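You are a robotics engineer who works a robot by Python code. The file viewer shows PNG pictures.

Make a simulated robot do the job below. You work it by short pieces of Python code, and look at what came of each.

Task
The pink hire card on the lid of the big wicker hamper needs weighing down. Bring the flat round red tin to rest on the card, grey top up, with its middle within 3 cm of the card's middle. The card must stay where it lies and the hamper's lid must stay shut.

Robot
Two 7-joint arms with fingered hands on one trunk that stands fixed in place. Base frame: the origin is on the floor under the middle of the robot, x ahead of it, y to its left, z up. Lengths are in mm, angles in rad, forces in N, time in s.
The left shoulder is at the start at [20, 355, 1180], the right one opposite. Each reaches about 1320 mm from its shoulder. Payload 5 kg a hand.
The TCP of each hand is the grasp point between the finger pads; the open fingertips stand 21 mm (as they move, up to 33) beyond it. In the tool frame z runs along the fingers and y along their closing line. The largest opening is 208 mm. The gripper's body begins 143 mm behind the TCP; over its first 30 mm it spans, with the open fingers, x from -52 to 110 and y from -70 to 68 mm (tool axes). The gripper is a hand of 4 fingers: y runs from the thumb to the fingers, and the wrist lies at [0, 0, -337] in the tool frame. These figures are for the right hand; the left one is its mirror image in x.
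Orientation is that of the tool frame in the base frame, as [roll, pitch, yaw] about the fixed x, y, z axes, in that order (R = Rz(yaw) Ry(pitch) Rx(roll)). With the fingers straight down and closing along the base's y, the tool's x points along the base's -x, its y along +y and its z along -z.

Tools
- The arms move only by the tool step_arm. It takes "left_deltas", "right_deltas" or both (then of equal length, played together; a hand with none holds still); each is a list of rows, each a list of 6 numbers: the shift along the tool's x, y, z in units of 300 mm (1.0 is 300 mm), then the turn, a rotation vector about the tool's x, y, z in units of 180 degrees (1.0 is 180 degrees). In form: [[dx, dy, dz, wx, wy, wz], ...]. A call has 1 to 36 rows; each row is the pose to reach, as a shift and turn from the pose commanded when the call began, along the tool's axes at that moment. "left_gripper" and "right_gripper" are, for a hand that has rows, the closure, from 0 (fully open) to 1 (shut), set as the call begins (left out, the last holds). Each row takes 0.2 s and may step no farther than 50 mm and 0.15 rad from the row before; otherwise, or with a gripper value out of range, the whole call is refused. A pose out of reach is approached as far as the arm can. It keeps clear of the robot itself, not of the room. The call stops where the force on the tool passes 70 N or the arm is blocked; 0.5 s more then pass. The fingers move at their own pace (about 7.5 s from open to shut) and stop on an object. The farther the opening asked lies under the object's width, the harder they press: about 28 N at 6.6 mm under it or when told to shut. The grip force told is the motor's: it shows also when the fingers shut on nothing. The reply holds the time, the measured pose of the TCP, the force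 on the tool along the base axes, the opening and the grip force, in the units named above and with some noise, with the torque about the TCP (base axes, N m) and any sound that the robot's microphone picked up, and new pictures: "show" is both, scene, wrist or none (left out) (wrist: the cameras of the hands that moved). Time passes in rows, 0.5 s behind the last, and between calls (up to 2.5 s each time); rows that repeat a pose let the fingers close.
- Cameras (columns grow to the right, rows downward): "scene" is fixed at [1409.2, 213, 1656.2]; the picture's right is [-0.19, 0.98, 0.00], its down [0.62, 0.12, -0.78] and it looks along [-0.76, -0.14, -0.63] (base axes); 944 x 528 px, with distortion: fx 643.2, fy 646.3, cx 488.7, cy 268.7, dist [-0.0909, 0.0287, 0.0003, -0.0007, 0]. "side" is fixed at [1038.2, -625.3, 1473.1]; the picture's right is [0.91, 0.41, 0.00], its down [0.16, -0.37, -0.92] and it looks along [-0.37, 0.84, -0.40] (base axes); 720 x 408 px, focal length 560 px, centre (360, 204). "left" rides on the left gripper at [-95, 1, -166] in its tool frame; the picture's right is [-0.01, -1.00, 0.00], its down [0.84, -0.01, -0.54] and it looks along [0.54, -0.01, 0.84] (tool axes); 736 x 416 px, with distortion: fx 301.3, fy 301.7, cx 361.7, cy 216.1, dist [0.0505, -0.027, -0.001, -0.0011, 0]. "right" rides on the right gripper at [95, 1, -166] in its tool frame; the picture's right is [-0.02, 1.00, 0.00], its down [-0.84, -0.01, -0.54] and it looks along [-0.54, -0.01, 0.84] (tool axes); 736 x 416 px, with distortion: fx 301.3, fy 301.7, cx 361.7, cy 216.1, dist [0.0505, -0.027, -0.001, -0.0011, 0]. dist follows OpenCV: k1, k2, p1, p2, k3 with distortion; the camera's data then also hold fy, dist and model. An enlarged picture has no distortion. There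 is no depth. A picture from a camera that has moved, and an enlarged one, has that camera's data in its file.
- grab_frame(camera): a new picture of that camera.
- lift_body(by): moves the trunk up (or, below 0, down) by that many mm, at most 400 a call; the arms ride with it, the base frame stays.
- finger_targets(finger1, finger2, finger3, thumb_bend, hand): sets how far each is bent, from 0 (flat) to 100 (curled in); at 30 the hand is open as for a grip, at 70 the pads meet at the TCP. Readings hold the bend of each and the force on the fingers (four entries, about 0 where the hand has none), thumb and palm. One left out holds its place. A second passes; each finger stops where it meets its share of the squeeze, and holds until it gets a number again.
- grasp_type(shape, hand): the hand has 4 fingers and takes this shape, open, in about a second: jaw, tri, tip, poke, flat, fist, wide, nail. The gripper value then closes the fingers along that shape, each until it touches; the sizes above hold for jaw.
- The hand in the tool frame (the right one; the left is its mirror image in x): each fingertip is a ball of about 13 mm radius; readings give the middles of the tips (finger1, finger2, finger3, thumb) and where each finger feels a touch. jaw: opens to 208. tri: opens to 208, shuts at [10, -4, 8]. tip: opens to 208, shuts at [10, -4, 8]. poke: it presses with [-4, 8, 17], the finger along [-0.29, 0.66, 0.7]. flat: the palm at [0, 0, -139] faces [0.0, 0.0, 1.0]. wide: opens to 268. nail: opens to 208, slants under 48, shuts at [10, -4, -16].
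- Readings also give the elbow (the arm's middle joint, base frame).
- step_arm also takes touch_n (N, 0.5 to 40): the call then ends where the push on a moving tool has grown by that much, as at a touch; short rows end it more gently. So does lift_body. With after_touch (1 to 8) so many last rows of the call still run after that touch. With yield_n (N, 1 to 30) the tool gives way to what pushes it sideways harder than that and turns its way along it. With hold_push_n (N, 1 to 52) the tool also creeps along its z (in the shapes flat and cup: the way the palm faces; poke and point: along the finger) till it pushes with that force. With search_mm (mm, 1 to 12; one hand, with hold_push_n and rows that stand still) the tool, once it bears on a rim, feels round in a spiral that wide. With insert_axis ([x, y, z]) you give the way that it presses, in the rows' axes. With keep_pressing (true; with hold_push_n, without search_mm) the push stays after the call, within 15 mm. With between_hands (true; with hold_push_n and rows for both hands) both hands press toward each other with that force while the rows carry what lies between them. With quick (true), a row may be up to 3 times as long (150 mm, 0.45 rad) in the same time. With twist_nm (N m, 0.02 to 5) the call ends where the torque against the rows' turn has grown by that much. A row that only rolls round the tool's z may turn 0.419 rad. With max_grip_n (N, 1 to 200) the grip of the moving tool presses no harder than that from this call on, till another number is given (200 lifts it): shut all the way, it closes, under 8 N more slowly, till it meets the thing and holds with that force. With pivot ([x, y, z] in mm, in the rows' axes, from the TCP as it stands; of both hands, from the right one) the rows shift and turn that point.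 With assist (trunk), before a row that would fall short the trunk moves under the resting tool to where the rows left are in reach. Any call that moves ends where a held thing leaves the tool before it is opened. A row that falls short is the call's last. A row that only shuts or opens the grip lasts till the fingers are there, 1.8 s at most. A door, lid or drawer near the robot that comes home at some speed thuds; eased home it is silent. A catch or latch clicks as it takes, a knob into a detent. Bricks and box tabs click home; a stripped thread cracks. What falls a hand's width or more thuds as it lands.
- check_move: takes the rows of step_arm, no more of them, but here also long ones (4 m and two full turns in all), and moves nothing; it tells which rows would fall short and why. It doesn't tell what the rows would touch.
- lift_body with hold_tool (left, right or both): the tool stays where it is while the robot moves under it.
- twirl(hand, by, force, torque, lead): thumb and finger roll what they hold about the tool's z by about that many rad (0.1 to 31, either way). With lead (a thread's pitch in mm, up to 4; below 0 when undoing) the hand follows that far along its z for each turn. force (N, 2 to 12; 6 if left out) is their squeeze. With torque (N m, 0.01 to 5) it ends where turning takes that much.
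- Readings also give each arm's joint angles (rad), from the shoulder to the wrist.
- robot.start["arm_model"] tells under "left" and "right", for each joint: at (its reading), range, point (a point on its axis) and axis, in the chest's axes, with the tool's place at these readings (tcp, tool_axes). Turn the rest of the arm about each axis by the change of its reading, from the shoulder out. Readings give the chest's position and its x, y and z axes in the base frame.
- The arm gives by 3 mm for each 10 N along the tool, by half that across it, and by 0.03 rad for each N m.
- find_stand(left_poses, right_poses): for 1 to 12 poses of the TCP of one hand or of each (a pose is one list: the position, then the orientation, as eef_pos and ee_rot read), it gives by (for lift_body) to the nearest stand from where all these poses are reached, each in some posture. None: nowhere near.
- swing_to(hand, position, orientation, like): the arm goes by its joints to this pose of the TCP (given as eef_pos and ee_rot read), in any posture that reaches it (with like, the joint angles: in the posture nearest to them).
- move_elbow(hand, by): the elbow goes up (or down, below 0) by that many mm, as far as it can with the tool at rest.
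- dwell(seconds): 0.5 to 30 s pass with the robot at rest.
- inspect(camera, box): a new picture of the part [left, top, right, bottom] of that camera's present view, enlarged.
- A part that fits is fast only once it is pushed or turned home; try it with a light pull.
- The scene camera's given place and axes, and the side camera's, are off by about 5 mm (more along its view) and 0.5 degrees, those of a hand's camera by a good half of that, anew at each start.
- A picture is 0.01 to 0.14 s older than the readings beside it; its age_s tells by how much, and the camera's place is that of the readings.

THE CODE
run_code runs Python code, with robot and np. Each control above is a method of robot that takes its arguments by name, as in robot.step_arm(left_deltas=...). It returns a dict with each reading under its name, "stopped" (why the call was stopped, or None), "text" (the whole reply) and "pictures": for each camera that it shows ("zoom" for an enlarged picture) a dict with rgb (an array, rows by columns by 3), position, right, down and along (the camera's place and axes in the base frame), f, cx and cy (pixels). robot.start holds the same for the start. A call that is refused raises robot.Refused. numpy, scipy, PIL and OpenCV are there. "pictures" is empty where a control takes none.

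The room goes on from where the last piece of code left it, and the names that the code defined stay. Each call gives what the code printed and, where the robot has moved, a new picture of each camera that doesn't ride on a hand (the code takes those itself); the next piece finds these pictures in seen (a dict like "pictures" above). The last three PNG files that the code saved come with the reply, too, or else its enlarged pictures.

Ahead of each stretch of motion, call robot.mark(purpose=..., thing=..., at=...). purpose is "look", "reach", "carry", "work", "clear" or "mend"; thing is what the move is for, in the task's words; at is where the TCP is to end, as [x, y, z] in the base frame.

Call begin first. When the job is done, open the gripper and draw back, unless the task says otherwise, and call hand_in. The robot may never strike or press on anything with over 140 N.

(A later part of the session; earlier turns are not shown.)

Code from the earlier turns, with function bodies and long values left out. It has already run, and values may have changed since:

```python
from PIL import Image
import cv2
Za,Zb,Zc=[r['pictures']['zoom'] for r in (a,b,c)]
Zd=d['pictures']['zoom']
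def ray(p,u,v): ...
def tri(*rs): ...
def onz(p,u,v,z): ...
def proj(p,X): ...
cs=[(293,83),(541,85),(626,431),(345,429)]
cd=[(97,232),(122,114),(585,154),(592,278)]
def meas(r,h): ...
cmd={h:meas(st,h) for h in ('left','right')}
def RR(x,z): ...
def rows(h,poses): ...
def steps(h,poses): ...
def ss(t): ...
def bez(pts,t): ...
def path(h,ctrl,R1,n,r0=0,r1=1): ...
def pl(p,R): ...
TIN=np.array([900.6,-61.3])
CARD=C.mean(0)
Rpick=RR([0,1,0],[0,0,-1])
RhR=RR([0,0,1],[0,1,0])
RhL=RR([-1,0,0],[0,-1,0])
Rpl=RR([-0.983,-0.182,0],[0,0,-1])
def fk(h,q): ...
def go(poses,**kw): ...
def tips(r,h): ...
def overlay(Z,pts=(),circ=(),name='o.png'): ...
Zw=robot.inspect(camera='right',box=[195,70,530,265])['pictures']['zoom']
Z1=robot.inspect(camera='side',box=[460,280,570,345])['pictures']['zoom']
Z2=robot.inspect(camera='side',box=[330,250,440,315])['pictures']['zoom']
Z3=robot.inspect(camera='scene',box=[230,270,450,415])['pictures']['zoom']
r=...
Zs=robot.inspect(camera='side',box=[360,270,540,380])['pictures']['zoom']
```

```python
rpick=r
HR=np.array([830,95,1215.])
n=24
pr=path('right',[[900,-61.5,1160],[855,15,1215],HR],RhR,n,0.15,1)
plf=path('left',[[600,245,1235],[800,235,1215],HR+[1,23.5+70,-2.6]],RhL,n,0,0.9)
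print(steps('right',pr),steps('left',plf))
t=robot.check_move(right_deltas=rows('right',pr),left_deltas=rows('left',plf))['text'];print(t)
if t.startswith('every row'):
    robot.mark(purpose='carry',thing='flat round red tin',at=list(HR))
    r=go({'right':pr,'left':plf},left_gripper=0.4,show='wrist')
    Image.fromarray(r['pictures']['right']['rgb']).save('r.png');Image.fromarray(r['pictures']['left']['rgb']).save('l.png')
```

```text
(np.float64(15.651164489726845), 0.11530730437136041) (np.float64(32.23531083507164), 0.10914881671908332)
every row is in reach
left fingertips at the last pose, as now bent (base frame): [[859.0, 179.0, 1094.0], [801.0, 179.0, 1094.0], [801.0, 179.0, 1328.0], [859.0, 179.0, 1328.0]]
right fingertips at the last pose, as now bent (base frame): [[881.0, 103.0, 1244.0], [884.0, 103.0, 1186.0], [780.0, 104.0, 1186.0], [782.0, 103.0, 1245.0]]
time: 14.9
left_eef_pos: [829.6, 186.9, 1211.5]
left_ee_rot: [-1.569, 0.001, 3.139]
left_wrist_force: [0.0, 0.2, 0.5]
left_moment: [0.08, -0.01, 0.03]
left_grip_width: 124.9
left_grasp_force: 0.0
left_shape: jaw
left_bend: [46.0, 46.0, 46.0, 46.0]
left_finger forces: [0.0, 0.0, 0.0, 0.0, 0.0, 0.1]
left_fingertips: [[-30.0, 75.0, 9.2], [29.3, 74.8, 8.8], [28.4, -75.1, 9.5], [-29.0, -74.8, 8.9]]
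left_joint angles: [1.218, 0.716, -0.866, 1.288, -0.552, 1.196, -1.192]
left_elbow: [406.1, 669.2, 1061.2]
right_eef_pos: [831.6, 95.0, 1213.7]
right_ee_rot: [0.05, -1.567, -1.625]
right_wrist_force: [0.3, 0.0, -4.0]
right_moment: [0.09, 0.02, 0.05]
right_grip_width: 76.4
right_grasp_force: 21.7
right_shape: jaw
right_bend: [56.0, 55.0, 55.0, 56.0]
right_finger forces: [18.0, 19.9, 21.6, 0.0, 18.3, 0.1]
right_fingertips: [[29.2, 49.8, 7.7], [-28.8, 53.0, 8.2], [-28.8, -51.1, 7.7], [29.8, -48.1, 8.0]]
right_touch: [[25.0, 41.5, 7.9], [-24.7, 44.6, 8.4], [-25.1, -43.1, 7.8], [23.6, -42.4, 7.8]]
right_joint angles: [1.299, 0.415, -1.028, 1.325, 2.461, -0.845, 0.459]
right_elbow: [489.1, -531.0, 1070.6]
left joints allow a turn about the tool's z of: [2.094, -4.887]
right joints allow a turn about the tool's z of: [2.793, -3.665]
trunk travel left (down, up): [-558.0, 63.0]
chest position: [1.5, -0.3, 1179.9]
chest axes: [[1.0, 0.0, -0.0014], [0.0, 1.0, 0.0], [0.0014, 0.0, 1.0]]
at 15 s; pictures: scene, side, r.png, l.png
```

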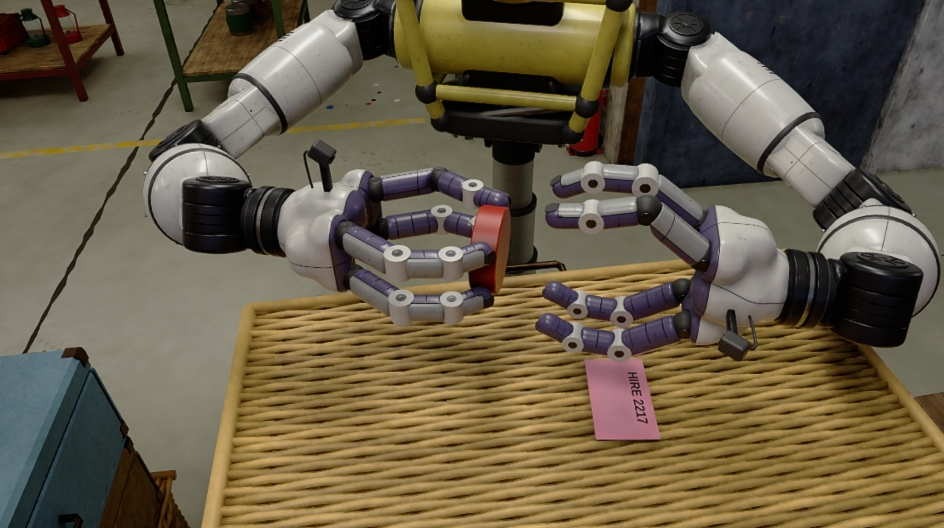

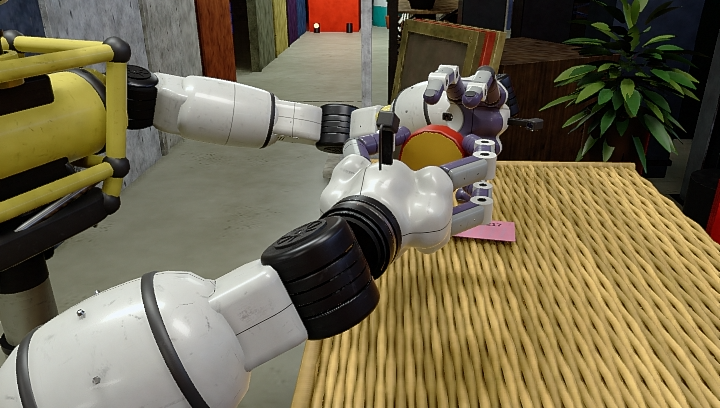

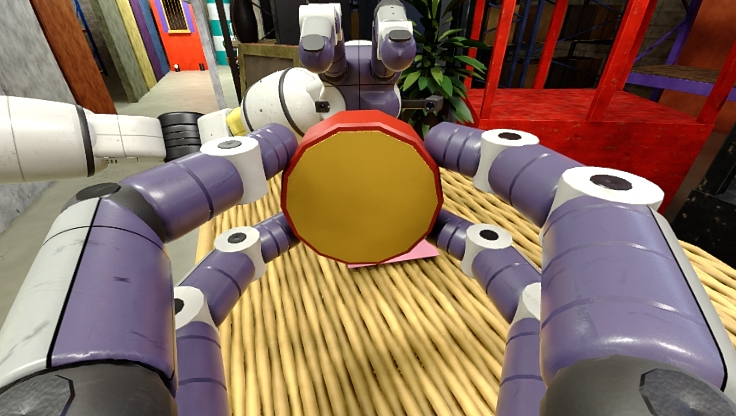

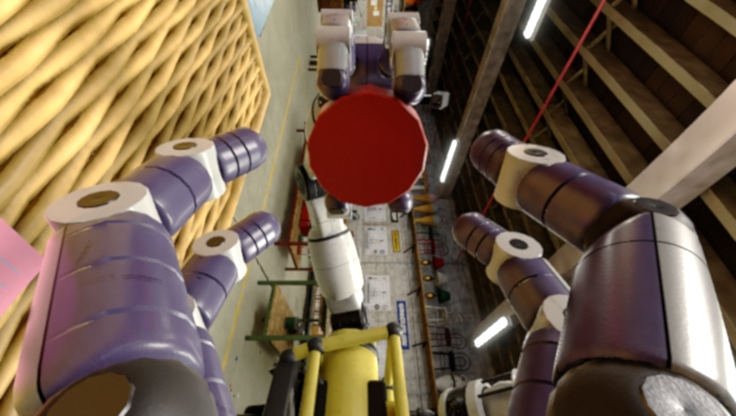

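```python
rh=r
Z1=robot.inspect(camera='left',box=[250,75,490,220])['pictures']['zoom']
Z2=robot.inspect(camera='right',box=[215,100,510,275])['pictures']['zoom']
Z3=robot.inspect(camera='scene',box=[400,195,600,315])['pictures']['zoom']
for Z,n in ((Z1,'a.png'),(Z2,'b.png'),(Z3,'c.png')): Image.fromarray(Z['rgb']).save(n)
```

```text
at 15 s; pictures: a.png, b.png, c.png
```

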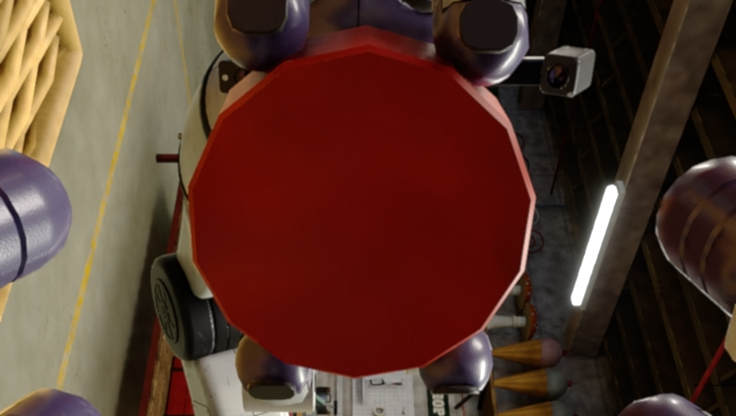

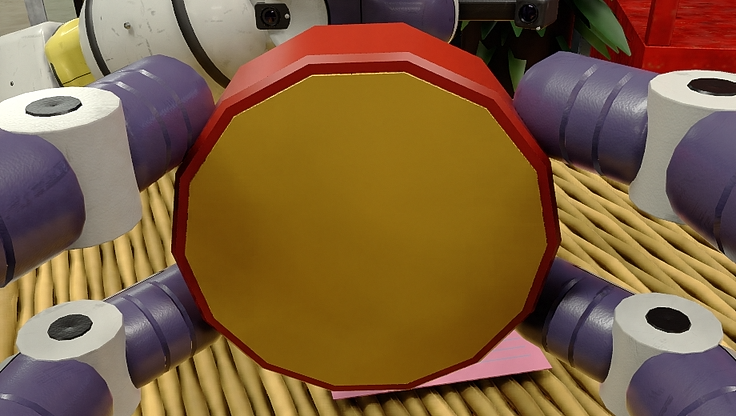

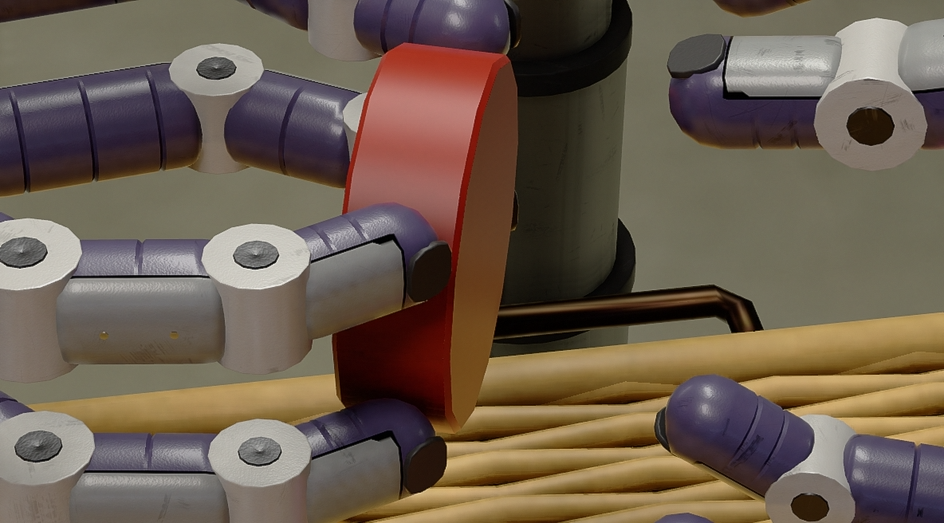

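```python
MID=np.array([800,70.])
n=20
pr=path('right',[[812,78,1200],[*MID,1150],[*MID,1067]],Rpick,n,0,0.85)
plf=path('left',[[826,290,1211],[815,360,1190],[810,365,1150]],Rpl,n,0,0.9)
print(steps('right',pr),steps('left',plf))
print('direct:',robot.check_move(right_deltas=rows('right',[pr[-1],(np.array([866,278,1060.]),Rpick)]),left_deltas=rows('left',[plf[-1],(np.array([600,650,1200.]),Rpl)]))['text'])
print('via lid:',robot.check_move(right_deltas=rows('right',pr),left_deltas=rows('left',plf))['text'])
away=(np.array([740,-220,1170.]),Rpick)
print('after:',robot.check_move(right_deltas=rows('right',pr+[away]*4),left_deltas=rows('left',plf+[(np.array([*MID,1115.]),Rpl),(np.array([*MID,1059.]),Rpl),(np.array([830,170,1120.]),Rpl),(np.array([866,278,1059.]),Rpl)]))['text'])
print([ (p-R.apply([0,0,337]))[2].round() for p,R in plf]);print([ (p-R.apply([0,0,337]))[2].round() for p,R in pr])
```

```text
(np.float64(13.177811336110963), 0.1384398146757969) (np.float64(16.801812767141893), 0.13105446140857116)
direct: right hand would fall short: row 2 (row 2: the arm would meet the robot's body; short by 155.0 mm and 0.0 rad; no clear posture reaches the last pose from here; it does with the tool turned by [0.367, -0.367, 0.0] rad about the base axes; with assist the robot looks for a place from which the rows are in reach)
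left fingertips at the last pose, as now bent (base frame): [[615.0, 728.0, 1190.0], [558.0, 717.0, 1190.0], [585.0, 570.0, 1190.0], [642.0, 580.0, 1190.0]]
right fingertips at the last pose, as now bent (base frame): [[917.0, 308.0, 1052.0], [920.0, 250.0, 1052.0], [816.0, 250.0, 1052.0], [818.0, 309.0, 1052.0]]
via lid: every row is in reach
left fingertips at the last pose, as now bent (base frame): [[824.0, 442.0, 1140.0], [767.0, 432.0, 1140.0], [794.0, 284.0, 1140.0], [851.0, 295.0, 1140.0]]
right fingertips at the last pose, as now bent (base frame): [[851.0, 100.0, 1059.0], [854.0, 42.0, 1058.0], [750.0, 42.0, 1058.0], [752.0, 101.0, 1059.0]]
after: every row is in reach
left fingertips at the last pose, as now bent (base frame): [[880.0, 355.0, 1049.0], [823.0, 345.0, 1049.0], [850.0, 197.0, 1049.0], [907.0, 208.0, 1049.0]]
right fingertips at the last pose, as now bent (base frame): [[791.0, -190.0, 1161.0], [794.0, -248.0, 1161.0], [690.0, -248.0, 1161.0], [692.0, -189.0, 1161.0]]
[np.float64(1217.0), np.float64(1230.0), np.float64(1251.0), np.float64(1278.0), np.float64(1309.0), np.float64(1342.0), np.float64(1376.0), np.float64(1409.0), np.float64(1438.0), np.float64(1463.0), np.float64(1482.0), np.float64(1495.0), np.float64(1502.0), np.float64(1504.0), np.float64(1502.0), np.float64(1498.0), np.float64(1494.0), np.float64(1490.0), np.float64(1488.0), np.float64(1487.0)]
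[np.float64(1220.0), np.float64(1234.0), np.float64(1255.0), np.float64(1283.0), np.float64(1314.0), np.float64(1347.0), np.float64(1379.0), np.float64(1407.0), np.float64(1431.0), np.float64(1448.0), np.float64(1458.0), np.float64(1461.0), np.float64(1458.0), np.float64(1450.0), np.float64(1440.0), np.float64(1429.0), np.float64(1419.0), np.float64(1411.0), np.float64(1406.0), np.float64(1404.0)]
at 15 s; pictures: scene, side
```

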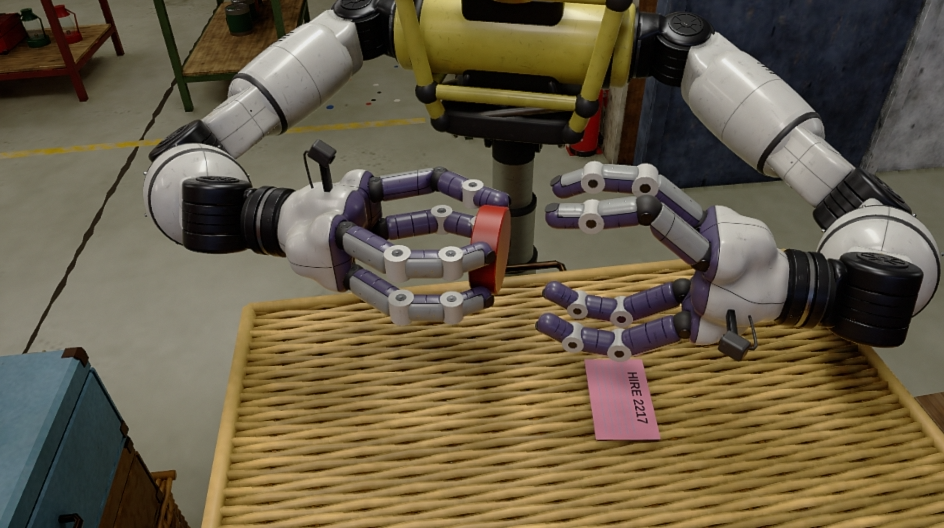

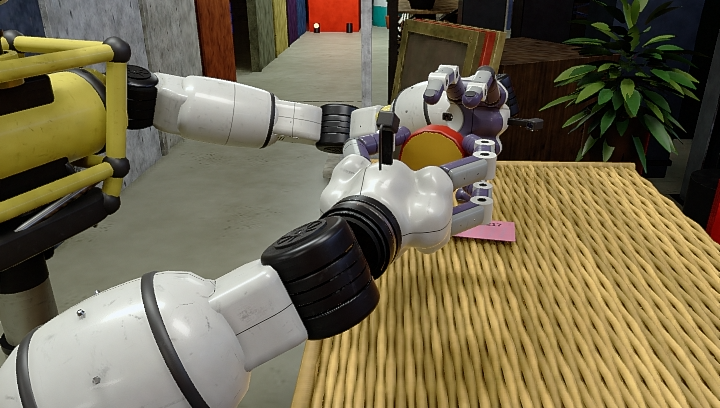

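```python
def brief(r):
    print('stopped:',r['stopped'])
    for l in r['text'].split('\n'):
        if not any(k in l for k in ('shape','bend','chest','trunk travel','joints allow')): print(l)
def go(poses,**kw):
    args={h+'_deltas':rows(h,p) for h,p in poses.items()}
    r=robot.step_arm(**args,**kw)
    for h,p in poses.items():
        cmd[h]=p[-1] if not r['stopped'] else meas(r,h)
    brief(r);return r
def line(h,p1,n):
    p0,R=cmd[h];return [(p0+(np.array(p1)-p0)*i/n,R) for i in range(1,n+1)]
robot.mark(purpose='mend',thing='flat round red tin',at=[*MID,1059])
r=go({'right':pr,'left':plf})
if not r['stopped']:
    r=go({'right':line('right',[*MID,1055],8)},touch_n=3,show='wrist')
    Image.fromarray(r['pictures']['right']['rgb']).save('r.png')
```

```text
stopped: None
time: 19.4
left_eef_pos: [808.9, 364.1, 1150.2]
left_ee_rot: [3.14, 0.003, -2.958]
left_wrist_force: [-0.5, -0.3, -0.1]
left_moment: [-0.02, 0.03, -0.01]
left_grip_width: 125.3
left_grasp_force: 0.2
left_finger forces: [0.1, 0.0, 0.0, 0.0, 0.0, 0.0]
left_fingertips: [[-30.0, 75.0, 9.2], [29.3, 74.8, 8.8], [28.4, -75.1, 9.5], [-29.0, -74.8, 8.9]]
left_joint angles: [1.972, 0.593, -1.625, 1.222, -1.314, 1.841, -0.733]
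left_elbow: [430.1, 610.8, 1349.4]
right_eef_pos: [801.4, 71.2, 1065.9]
right_ee_rot: [-3.139, -0.005, 1.569]
right_wrist_force: [-0.7, -0.1, -4.3]
right_moment: [0.02, -0.01, 0.01]
right_grip_width: 76.4
right_grasp_force: 22.0
right_finger forces: [17.9, 19.6, 22.8, 0.0, 22.2, 0.1]
right_fingertips: [[29.2, 49.8, 7.7], [-28.8, 53.0, 8.2], [-28.8, -51.1, 7.7], [29.8, -48.1, 8.0]]
right_touch: [[25.1, 40.1, 7.6], [-25.0, 44.9, 8.9], [-24.1, -43.6, 7.3], [24.3, -42.5, 8.0]]
right_joint angles: [1.929, -0.063, -1.74, 0.887, 1.97, -1.649, 0.939]
right_elbow: [495.0, -285.2, 1351.2]
stopped: stopped in row 8 (right hand): the force on the tool changed by as much as was asked; the commanded pose now lies on the row's line, as far along as the tool got
time: 21.4
left_eef_pos: [808.8, 364.1, 1150.4]
left_ee_rot: [3.141, 0.003, -2.956]
left_wrist_force: [0.8, 0.6, 0.1]
left_moment: [-0.03, 0.01, 0.0]
left_grip_width: 125.3
left_grasp_force: 0.1
left_finger forces: [0.0, 0.0, 0.0, 0.1, 0.0, 0.0]
left_fingertips: [[-30.0, 75.0, 9.2], [29.3, 74.8, 8.8], [28.4, -75.1, 9.5], [-29.0, -74.8, 8.9]]
left_joint angles: [1.972, 0.593, -1.625, 1.222, -1.314, 1.841, -0.731]
left_elbow: [430.1, 610.8, 1349.4]
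right_eef_pos: [800.1, 70.6, 1058.4]
right_ee_rot: [-3.137, -0.005, 1.569]
right_wrist_force: [-1.1, -0.1, -1.6]
right_moment: [0.06, 0.02, 0.0]
right_grip_width: 76.4
right_grasp_force: 22.3
right_finger forces: [18.0, 20.1, 23.1, 0.0, 22.2, 0.0]
right_fingertips: [[29.2, 49.8, 7.7], [-28.8, 53.0, 8.2], [-28.8, -51.1, 7.7], [29.8, -48.1, 8.0]]
right_touch: [[24.5, 41.6, 8.4], [-26.3, 44.4, 8.2], [-25.2, -43.3, 8.2], [24.1, -42.8, 8.0]]
right_joint angles: [1.92, -0.058, -1.738, 0.899, 1.963, -1.642, 0.944]
right_elbow: [498.5, -290.8, 1346.9]
stopped in row 8 (right hand): the force on the tool changed by as much as was asked; the commanded pose now lies on the row's line, as far along as the tool got
at 21 s; pictures: scene, side, r.png
```

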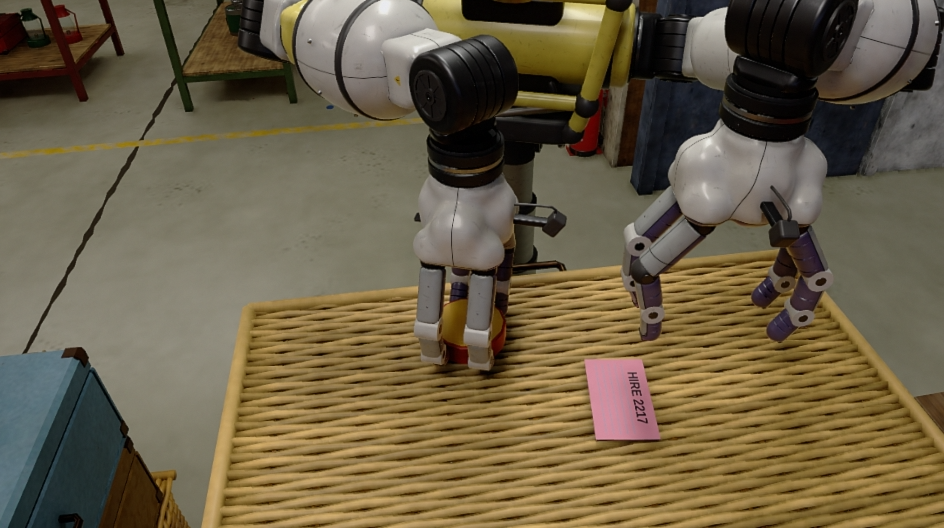

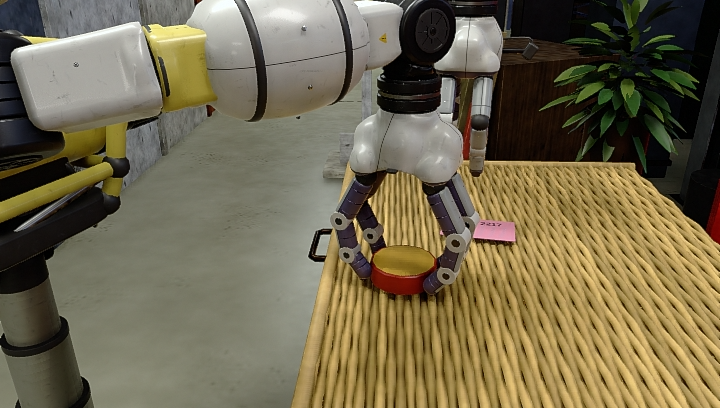

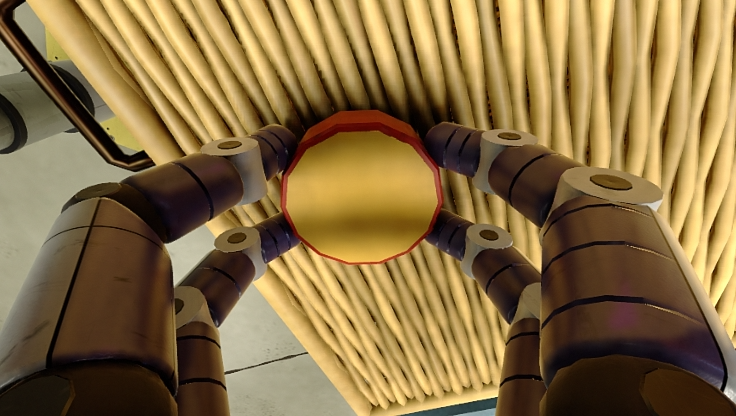

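```python
p,R=meas(r,'right');T2=(p+R.apply([-2.4,0.7,8]))[:2];print(T2)
robot.mark(purpose='clear',thing='flat round red tin',at=[740,-255,1150])
r=go({'right':[cmd['right']]},right_gripper=0.45)
n=18
pr=path('right',[[800,70,1140],[800,70,1150],[740,-255,1150]],Rpick,n)
p0=cmd['left'][0];p1=np.array([T2[0]+0.8,T2[1]+0.7,1112])
w=[np.clip((70-q[0][1])/325,0,1) for q in pr]
plf=[(np.array([*(p0+(p1-p0)*u)[:2],p0[2]+(p1[2]-p0[2])*u*u]),Rpl) for u in w]
print(steps('right',pr),steps('left',plf));print(np.array([np.r_[a[0],b[0]] for a,b in zip(pr,plf)]).round())
t=robot.check_move(right_deltas=rows('right',pr),left_deltas=rows('left',plf))['text'];print(t)
if t.startswith('every row') and r['right_grip_width']>105 and not r['stopped']:
    robot.mark(purpose='reach',thing='flat round red tin',at=[*T2,1060])
    r=go({'right':pr,'left':plf},show='wrist')
    Zw=robot.inspect(camera='left',box=[195,70,530,265])['pictures']['zoom']
    overlay(Zw,tips(r,'left'),[([*T2,1061.5],[0,0,1],50),([*T2,1033],[0,0,1],50)],'w.png')
```

```text
[800.76  68.24]
stopped: None
time: 22.5
left_eef_pos: [808.7, 364.1, 1150.4]
left_ee_rot: [3.141, 0.003, -2.956]
left_wrist_force: [-0.8, 0.3, -0.1]
left_mean force: [-0.07, -0.03, 0.27]
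left_moment: [0.0, -0.01, 0.0]
left_grip_width: 125.3
left_grasp_force: 0.1
left_finger forces: [0.1, 0.0, 0.0, 0.0, 0.0, 0.0]
left_fingertips: [[-30.0, 75.0, 9.2], [29.3, 74.8, 8.8], [28.4, -75.1, 9.5], [-29.0, -74.8, 8.9]]
left_joint angles: [1.972, 0.593, -1.625, 1.222, -1.314, 1.841, -0.731]
left_elbow: [430.1, 610.8, 1349.4]
right_eef_pos: [800.1, 70.6, 1058.4]
right_ee_rot: [-3.139, -0.003, 1.569]
right_wrist_force: [0.0, 0.5, 0.0]
right_mean force: [0.02, -0.06, -0.34]
right_moment: [0.02, 0.0, 0.01]
right_grip_width: 115.3
right_grasp_force: 0.1
right_finger forces: [0.0, 0.3, 0.1, 0.0, 0.1, 0.0]
right_fingertips: [[29.1, 71.2, 7.8], [-28.7, 72.1, 8.7], [-28.8, -71.0, 7.8], [30.1, -69.4, 8.3]]
right_joint angles: [1.92, -0.058, -1.738, 0.899, 1.962, -1.642, 0.944]
right_elbow: [498.5, -290.8, 1346.9]
(np.float64(43.96580345651875), 0.0005825781168512345) (np.float64(39.858719374142886), 0.0)
[[ 800.   71. 1061.  810.  365. 1150.]
 [ 800.   71. 1067.  810.  365. 1150.]
 [ 800.   70. 1075.  810.  365. 1150.]
 [ 800.   70. 1086.  810.  365. 1150.]
 [ 800.   68. 1097.  810.  363. 1150.]
 [ 799.   65. 1109.  810.  360. 1150.]
 [ 798.   58. 1119.  810.  354. 1150.]
 [ 796.   47. 1128.  809.  344. 1150.]
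 [ 793.   29. 1135.  809.  328. 1149.]
 [ 788.    6. 1140.  808.  306. 1149.]
 [ 782.  -25. 1144.  808.  278. 1147.]
 [ 776.  -62. 1147.  807.  245. 1144.]
 [ 768. -104. 1149.  805.  207. 1139.]
 [ 760. -147. 1149.  804.  167. 1133.]
 [ 752. -188. 1150.  803.  130. 1126.]
 [ 746. -223. 1150.  802.   98. 1119.]
 [ 742. -246. 1150.  802.   77. 1114.]
 [ 740. -255. 1150.  802.   69. 1112.]]
every row is in reach
left fingertips at the last pose, as now bent (base frame): [[816.0, 147.0, 1103.0], [759.0, 136.0, 1102.0], [786.0, -11.0, 1102.0], [843.0, 0.0, 1103.0]]
right fingertips at the last pose, as now bent (base frame): [[811.0, -226.0, 1143.0], [813.0, -284.0, 1143.0], [670.0, -284.0, 1143.0], [671.0, -225.0, 1143.0]]
stopped: None
time: 26.6
left_eef_pos: [800.8, 67.8, 1113.7]
left_ee_rot: [3.138, 0.005, -2.956]
left_wrist_force: [0.8, -0.1, -0.2]
left_moment: [-0.01, -0.02, -0.02]
left_grip_width: 124.8
left_grasp_force: 0.0
left_finger forces: [0.0, 0.0, 0.0, 0.1, 0.0, 0.1]
left_fingertips: [[-30.0, 75.0, 9.2], [29.3, 74.8, 8.8], [28.4, -75.1, 9.5], [-29.0, -74.8, 8.9]]
left_joint angles: [1.923, 0.19, -1.602, 1.1, -1.281, 1.758, -0.456]
left_elbow: [496.5, 409.4, 1350.6]
right_eef_pos: [741.7, -253.1, 1150.6]
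right_ee_rot: [3.137, -0.004, 1.572]
right_wrist_force: [-0.7, -1.0, -0.3]
right_moment: [0.01, 0.03, 0.01]
right_grip_width: 114.6
right_grasp_force: 0.1
right_finger forces: [0.0, 0.0, 0.0, 0.0, 0.0, 0.0]
right_fingertips: [[29.1, 71.2, 7.8], [-28.9, 70.0, 8.3], [-29.1, -69.9, 7.7], [30.1, -69.4, 8.3]]
right_joint angles: [2.07, 0.548, -1.717, 1.428, 1.974, -1.74, 0.887]
right_elbow: [421.1, -590.8, 1391.3]
at 27 s; pictures: scene, side, w.png
```

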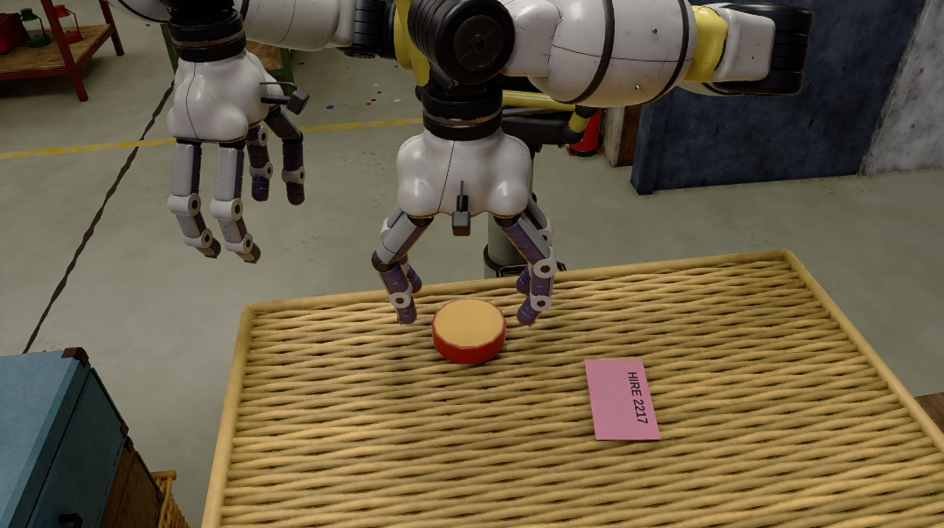

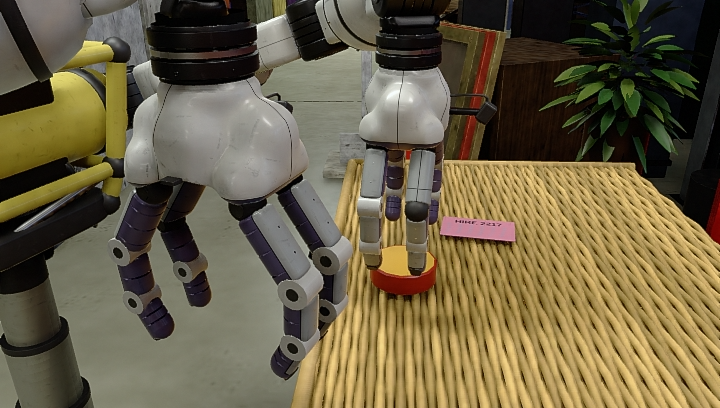

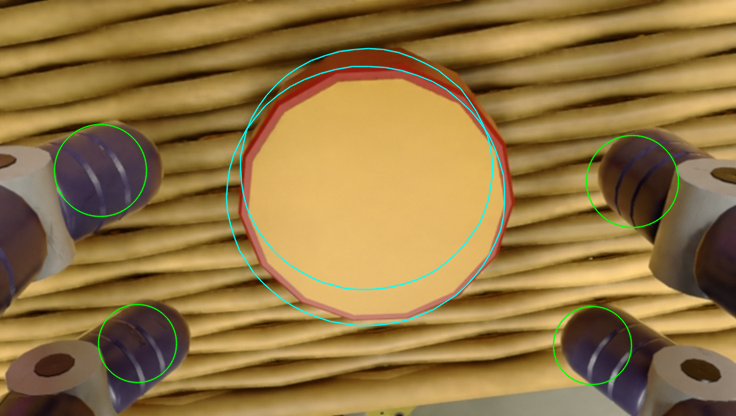

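```python
robot.mark(purpose='reach',thing='flat round red tin',at=[*T2,1060])
r=go({'left':path('left',[[T2[0]+0.8,T2[1]+0.7,1059]],Rpl,8)},touch_n=6)
if not r['stopped']:
    r=go({'left':[cmd['left']]},left_gripper=1,max_grip_n=22,show='wrist')
    Image.fromarray(r['pictures']['left']['rgb']).save('l.png')
Zs=robot.inspect(camera='scene',box=[380,280,560,390])['pictures']['zoom'];Image.fromarray(Zs['rgb']).save('s.png')
```

```text
stopped: None
time: 29.3
left_eef_pos: [802.3, 67.3, 1057.6]
left_ee_rot: [3.14, 0.003, -2.956]
left_wrist_force: [-0.3, 0.6, -0.4]
left_moment: [0.01, -0.02, 0.03]
left_grip_width: 124.8
left_grasp_force: 0.0
left_finger forces: [0.0, 0.1, 0.0, 0.0, 0.1, 0.0]
left_fingertips: [[-30.0, 75.0, 9.2], [29.3, 74.8, 8.8], [28.4, -75.1, 9.5], [-29.0, -74.8, 8.9]]
left_joint angles: [1.869, 0.215, -1.62, 1.164, -1.311, 1.698, -0.428]
left_elbow: [505.0, 426.6, 1326.2]
right_eef_pos: [741.7, -253.2, 1150.4]
right_ee_rot: [3.139, -0.001, 1.569]
right_wrist_force: [0.2, 0.1, 0.3]
right_moment: [0.03, 0.02, 0.05]
right_grip_width: 114.6
right_grasp_force: 0.0
right_finger forces: [0.1, 0.1, 0.0, 0.0, 0.0, 0.1]
right_fingertips: [[29.1, 71.2, 7.8], [-28.9, 70.0, 8.3], [-29.1, -69.9, 7.7], [30.1, -69.4, 8.3]]
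right_joint angles: [2.07, 0.545, -1.719, 1.426, 1.972, -1.744, 0.887]
right_elbow: [422.2, -588.4, 1393.4]
stopped: None
time: 31.8
left_eef_pos: [802.2, 67.8, 1057.2]
left_ee_rot: [3.141, 0.003, -2.956]
left_wrist_force: [-0.2, 0.2, -0.6]
left_mean force: [-0.22, 0.1, 0.05]
left_moment: [-0.01, -0.04, 0.05]
left_grip_width: 77.2
left_grasp_force: 21.8
left_finger forces: [18.6, 18.8, 18.0, 0.1, 18.7, 0.0]
left_fingertips: [[-29.6, 51.1, 8.2], [28.9, 51.9, 8.3], [29.4, -50.2, 8.0], [-30.0, -50.7, 8.0]]
left_touch: [[-24.6, 43.2, 7.7], [24.5, 43.0, 8.2], [24.9, -41.6, 8.0], [-23.5, -42.9, 8.3]]
left_joint angles: [1.869, 0.215, -1.62, 1.166, -1.312, 1.698, -0.426]
left_elbow: [502.6, 428.6, 1327.8]
right_eef_pos: [741.8, -253.1, 1150.4]
right_ee_rot: [3.139, -0.001, 1.569]
right_wrist_force: [-0.1, 0.7, 1.3]
right_mean force: [-0.05, -0.05, 0.07]
right_moment: [0.02, 0.01, 0.0]
right_grip_width: 114.6
right_grasp_force: 0.0
right_finger forces: [0.1, 0.0, 0.1, 0.1, 0.0, 0.0]
right_fingertips: [[29.1, 71.2, 7.8], [-28.9, 70.0, 8.3], [-29.1, -69.9, 7.7], [30.1, -69.4, 8.3]]
right_joint angles: [2.07, 0.545, -1.719, 1.426, 1.972, -1.744, 0.887]
right_elbow: [422.2, -588.4, 1393.4]
at 32 s; pictures: scene, side, l.png, s.png
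```

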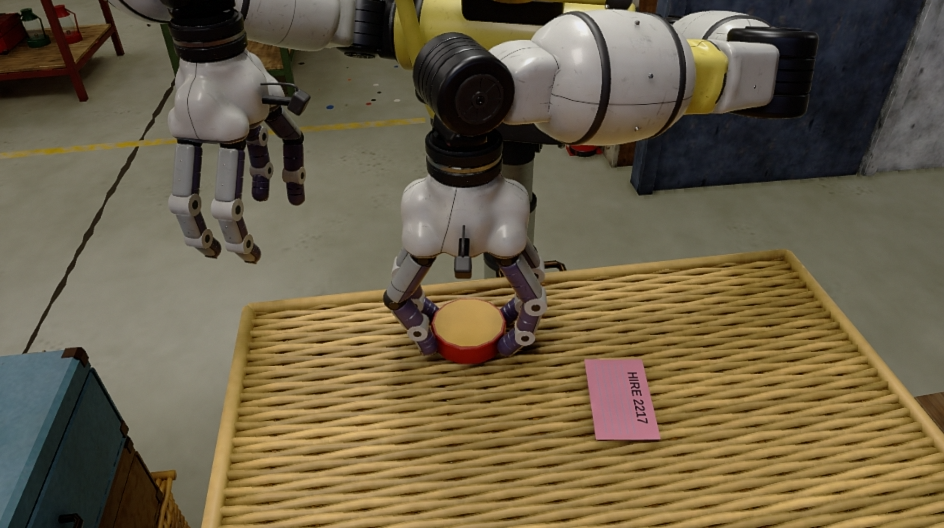

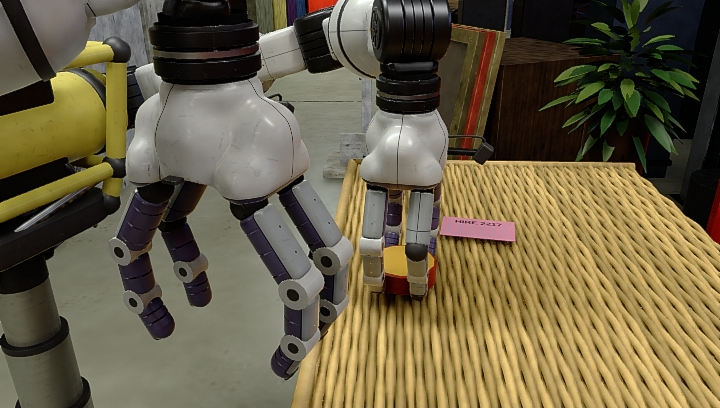

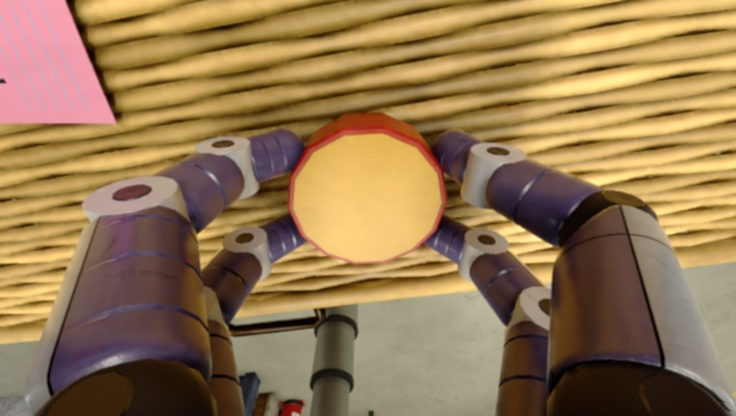

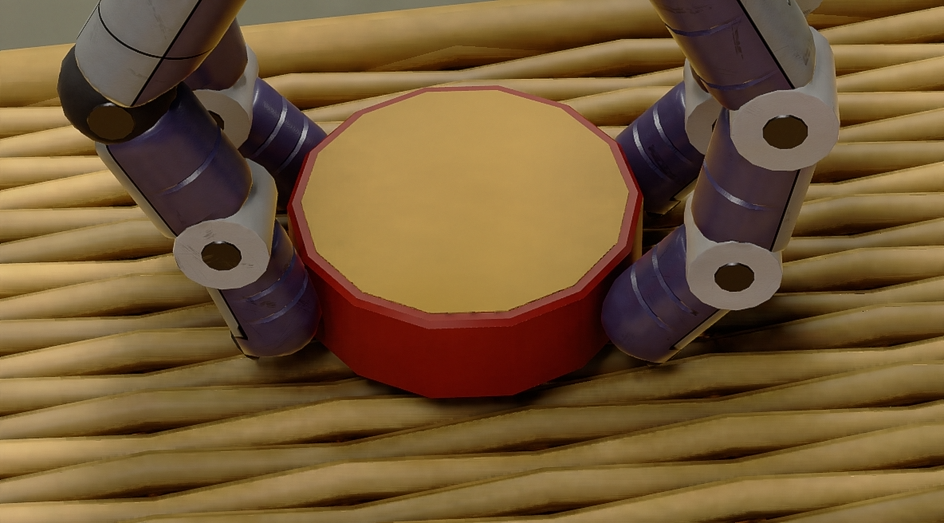

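```python
G=np.array([866,278.3])
p0=cmd['left'][0]
plf=path('left',[p0+[0,0,65],[*G,1135],[*G,1070]],Rpl,16)
print(steps('left',plf))
robot.mark(purpose='carry',thing='flat round red tin',at=[*G,1059])
r=go({'left':plf})
if not r['stopped']:
    r=go({'left':line('left',[*G,1055],10)},touch_n=3,show='wrist')
    Image.fromarray(r['pictures']['left']['rgb']).save('l.png')
Zs=robot.inspect(camera='scene',box=[520,325,730,455])['pictures']['zoom'];Image.fromarray(Zs['rgb']).save('s.png')
```

```text
(np.float64(30.45903876768594), 0.0)
stopped: None
time: 35.4
left_eef_pos: [866.0, 277.6, 1070.3]
left_ee_rot: [3.141, 0.003, -2.958]
left_wrist_force: [-1.5, -0.2, -3.6]
left_moment: [0.0, 0.0, -0.03]
left_grip_width: 77.1
left_grasp_force: 21.9
left_finger forces: [18.6, 18.5, 18.9, 0.1, 18.9, 0.0]
left_fingertips: [[-29.6, 51.1, 8.2], [28.9, 51.9, 8.3], [29.4, -50.2, 8.0], [-30.0, -50.7, 8.0]]
left_touch: [[-25.0, 43.2, 8.1], [24.0, 44.0, 7.4], [25.1, -41.9, 7.5], [-24.1, -43.2, 8.1]]
left_joint angles: [1.871, 0.429, -1.642, 1.084, -1.358, 1.742, -0.723]
left_elbow: [478.1, 533.2, 1317.8]
right_eef_pos: [741.8, -253.0, 1150.3]
right_ee_rot: [3.139, -0.001, 1.569]
right_wrist_force: [0.0, 0.7, 0.6]
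right_moment: [-0.02, 0.01, 0.01]
right_grip_width: 114.6
right_grasp_force: 0.1
right_finger forces: [0.0, 0.0, 0.0, 0.1, 0.0, 0.0]
right_fingertips: [[29.1, 71.2, 7.8], [-28.9, 70.0, 8.3], [-29.1, -69.9, 7.7], [30.1, -69.4, 8.3]]
right_joint angles: [2.07, 0.545, -1.719, 1.428, 1.972, -1.742, 0.887]
right_elbow: [422.2, -588.4, 1393.4]
stopped: stopped in row 9 (left hand): the force on the tool changed by as much as was asked; the commanded pose now lies on the row's line, as far along as the tool got
time: 37.6
left_eef_pos: [865.6, 277.7, 1060.5]
left_ee_rot: [3.141, 0.005, -2.956]
left_wrist_force: [0.2, 0.1, -1.5]
left_moment: [-0.01, 0.01, 0.02]
left_grip_width: 77.1
left_grasp_force: 22.1
left_finger forces: [19.1, 18.7, 19.7, 0.0, 19.0, 0.1]
left_fingertips: [[-29.6, 51.1, 8.2], [28.9, 51.9, 8.3], [29.4, -50.2, 8.0], [-30.0, -50.7, 8.0]]
left_touch: [[-25.2, 43.6, 8.5], [23.9, 43.6, 8.1], [24.9, -42.3, 7.8], [-24.1, -43.0, 8.4]]
left_joint angles: [1.861, 0.433, -1.644, 1.094, -1.361, 1.733, -0.717]
left_elbow: [477.2, 537.0, 1310.5]
right_eef_pos: [741.8, -253.0, 1150.3]
right_ee_rot: [3.139, -0.001, 1.569]
right_wrist_force: [0.8, -0.4, -0.3]
right_moment: [0.02, 0.01, 0.02]
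right_grip_width: 114.6
right_grasp_force: 0.1
right_finger forces: [0.0, 0.0, 0.0, 0.0, 0.0, 0.1]
right_fingertips: [[29.1, 71.2, 7.8], [-28.9, 70.0, 8.3], [-29.1, -69.9, 7.7], [30.1, -69.4, 8.3]]
right_joint angles: [2.07, 0.545, -1.717, 1.428, 1.972, -1.742, 0.887]
right_elbow: [422.2, -588.4, 1393.4]
stopped in row 9 (left hand): the force on the tool changed by as much as was asked; the commanded pose now lies on the row's line, as far along as the tool got
at 38 s; pictures: scene, side, l.png, s.png
```

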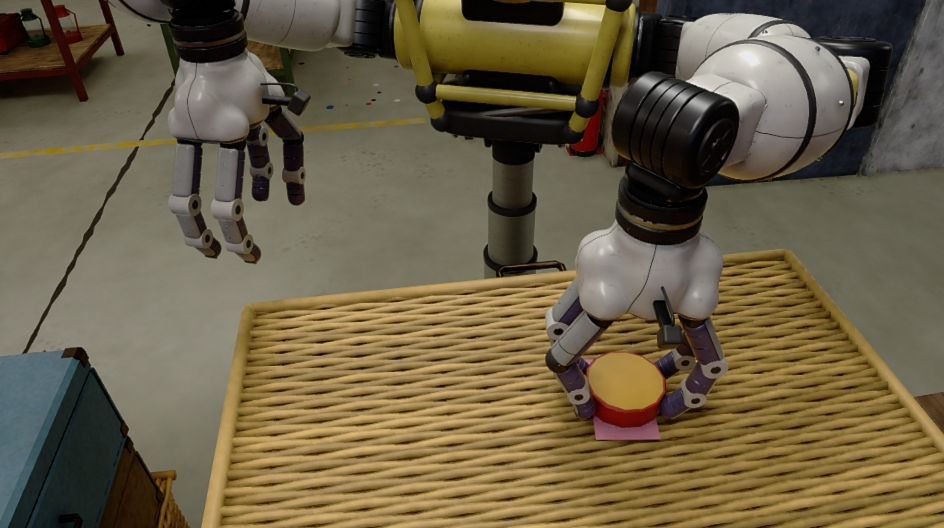

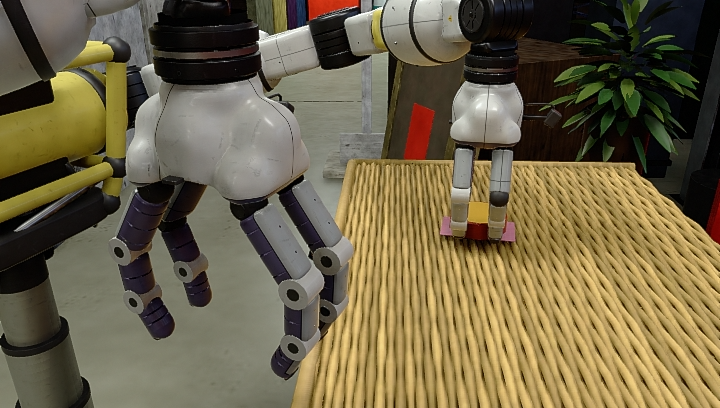

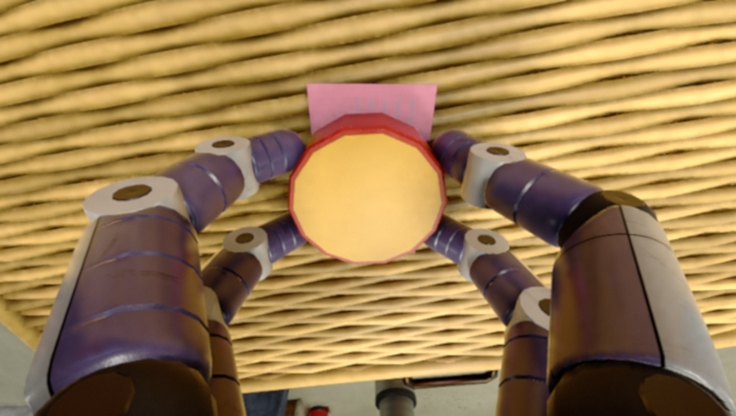

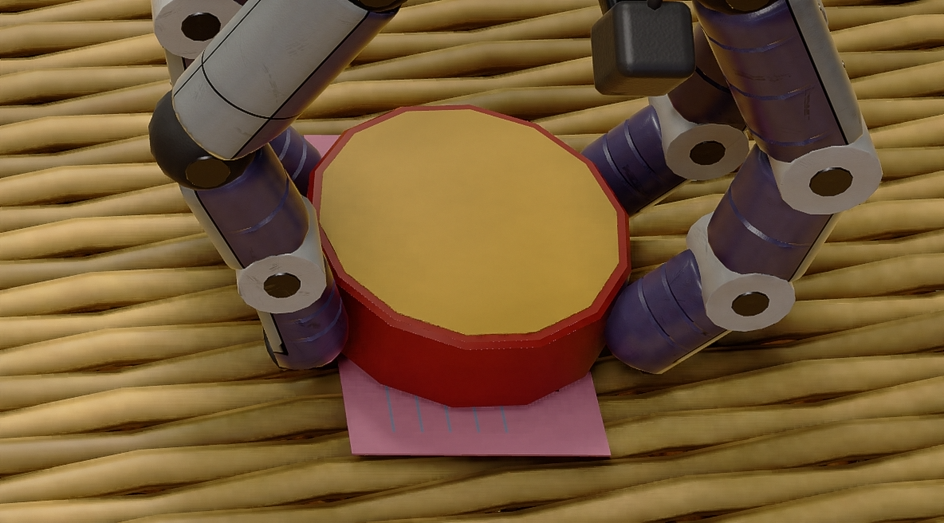

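```python
end=[760,310,1200]
robot.mark(purpose='clear',thing='flat round red tin',at=end)
r=go({'left':[cmd['left']]},left_gripper=0.45)
p0=cmd['left'][0]
plf=path('left',[p0+[0,0,80],p0+[-15,5,130],end],Rpl,12)
t=robot.check_move(left_deltas=rows('left',plf))['text'];print(t)
if r['left_grip_width']>105 and t.startswith('every row'):
    r=go({'left':plf},left_gripper=0)
Zc2=robot.inspect(camera='scene',box=[560,340,690,460])['pictures']['zoom']
Zd2=robot.inspect(camera='side',box=[420,192,540,258])['pictures']['zoom']
for Z,Z0,cc,nm in ((Zc2,Zc,cs,'a.png'),(Zd2,Zd,cd,'b.png')):
    im=Z['rgb'].copy()
    for uv in cc: cv2.circle(im,tuple(int(round(v)) for v in proj(Z,onz(Z0,*uv,1031))),5,(0,255,0),1)
    Image.fromarray(im).save(nm)
```

```text
stopped: None
time: 38.8
left_eef_pos: [864.5, 276.8, 1061.9]
left_ee_rot: [3.141, 0.003, -2.956]
left_wrist_force: [1.1, -0.1, 0.1]
left_mean force: [-0.02, -0.03, -0.5]
left_moment: [-0.02, -0.01, 0.03]
left_grip_width: 114.9
left_grasp_force: 0.0
left_finger forces: [0.0, 0.0, 0.0, 0.1, 0.0, 0.0]
left_fingertips: [[-29.3, 69.9, 7.5], [28.7, 70.5, 8.7], [28.6, -69.4, 8.5], [-29.2, -70.7, 8.5]]
left_joint angles: [1.861, 0.435, -1.642, 1.098, -1.361, 1.733, -0.716]
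left_elbow: [479.4, 534.5, 1314.9]
right_eef_pos: [741.7, -253.1, 1150.4]
right_ee_rot: [3.139, -0.001, 1.569]
right_wrist_force: [-0.6, -0.1, 0.7]
right_mean force: [-0.01, 0.12, 0.26]
right_moment: [0.01, 0.0, 0.01]
right_grip_width: 114.6
right_grasp_force: 0.0
right_finger forces: [0.0, 0.0, 0.0, 0.0, 0.0, 0.1]
right_fingertips: [[29.1, 71.2, 7.8], [-28.9, 70.0, 8.3], [-29.1, -69.9, 7.7], [30.1, -69.4, 8.3]]
right_joint angles: [2.07, 0.545, -1.717, 1.428, 1.972, -1.742, 0.887]
right_elbow: [422.2, -588.4, 1393.4]
every row is in reach
left fingertips at the last pose, as now bent (base frame): [[776.0, 384.0, 1193.0], [719.0, 374.0, 1193.0], [744.0, 236.0, 1193.0], [802.0, 245.0, 1193.0]]
stopped: None
time: 41.7
left_eef_pos: [759.8, 311.7, 1200.8]
left_ee_rot: [3.141, 0.001, -2.958]
left_wrist_force: [1.1, 0.5, -0.2]
left_moment: [-0.02, 0.04, 0.03]
left_grip_width: 207.8
left_grasp_force: 0.0
left_finger forces: [0.1, 0.1, 0.0, 0.1, 0.1, 0.0]
left_fingertips: [[-28.6, 117.0, 7.4], [29.6, 116.4, 9.4], [29.5, -117.6, 8.6], [-29.2, -117.3, 9.0]]
left_joint angles: [2.11, 0.565, -1.721, 1.307, -1.166, 1.824, -0.627]
left_elbow: [411.0, 598.9, 1405.0]
right_eef_pos: [741.8, -253.0, 1150.3]
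right_ee_rot: [3.139, -0.001, 1.569]
right_wrist_force: [-0.3, -0.2, -1.1]
right_moment: [0.0, 0.02, 0.02]
right_grip_width: 114.6
right_grasp_force: 0.0
right_finger forces: [0.1, 0.0, 0.0, 0.1, 0.0, 0.0]
right_fingertips: [[29.1, 71.2, 7.8], [-28.9, 70.0, 8.3], [-29.1, -69.9, 7.7], [30.1, -69.4, 8.3]]
right_joint angles: [2.07, 0.545, -1.717, 1.428, 1.972, -1.744, 0.888]
right_elbow: [422.2, -588.4, 1393.4]
at 42 s; pictures: scene, side, a.png, b.png
```

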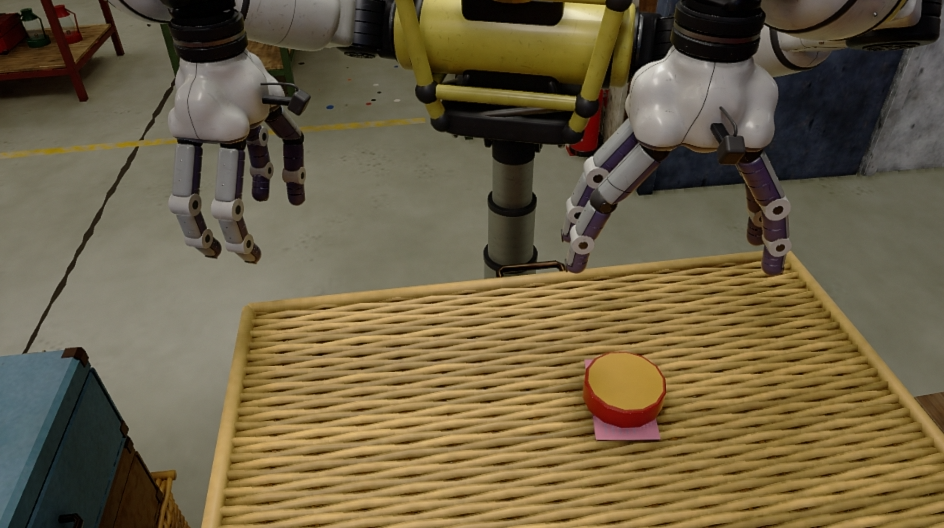

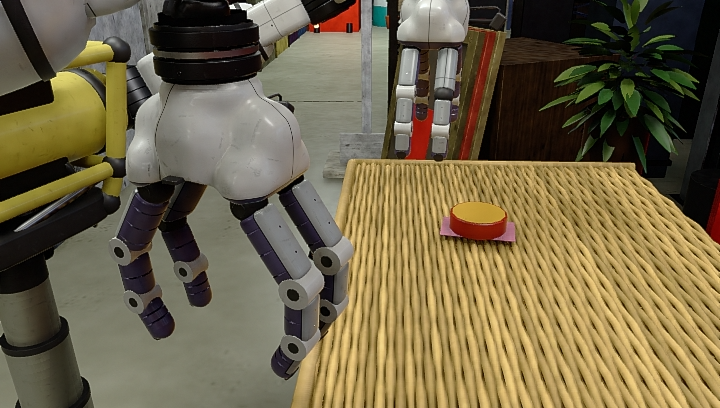

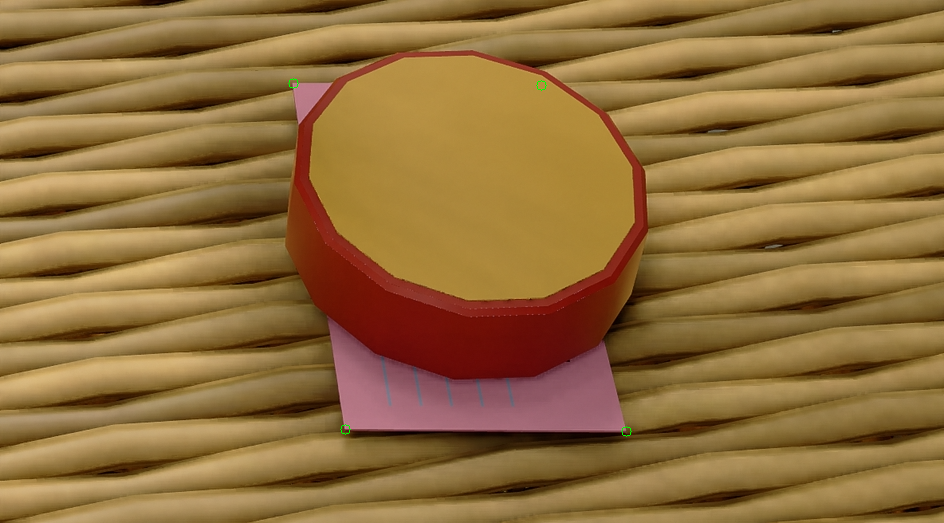

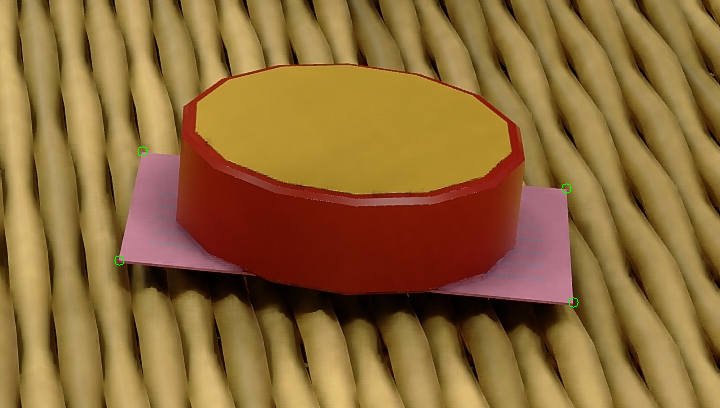

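```python
X,e=tri(ray(Zc2,472,174),ray(Zd2,353,128));print(X,e,'offset mm',np.linalg.norm(X[:2]-CARD[:2]))
```

```text
[ 864.26  280.74 1061.19] [1.9, 1.9] offset mm 2.8920531478601257
at 42 s; pictures: none, as the robot has not moved
```

Request:
hand_in()

```text
Handed in.
```

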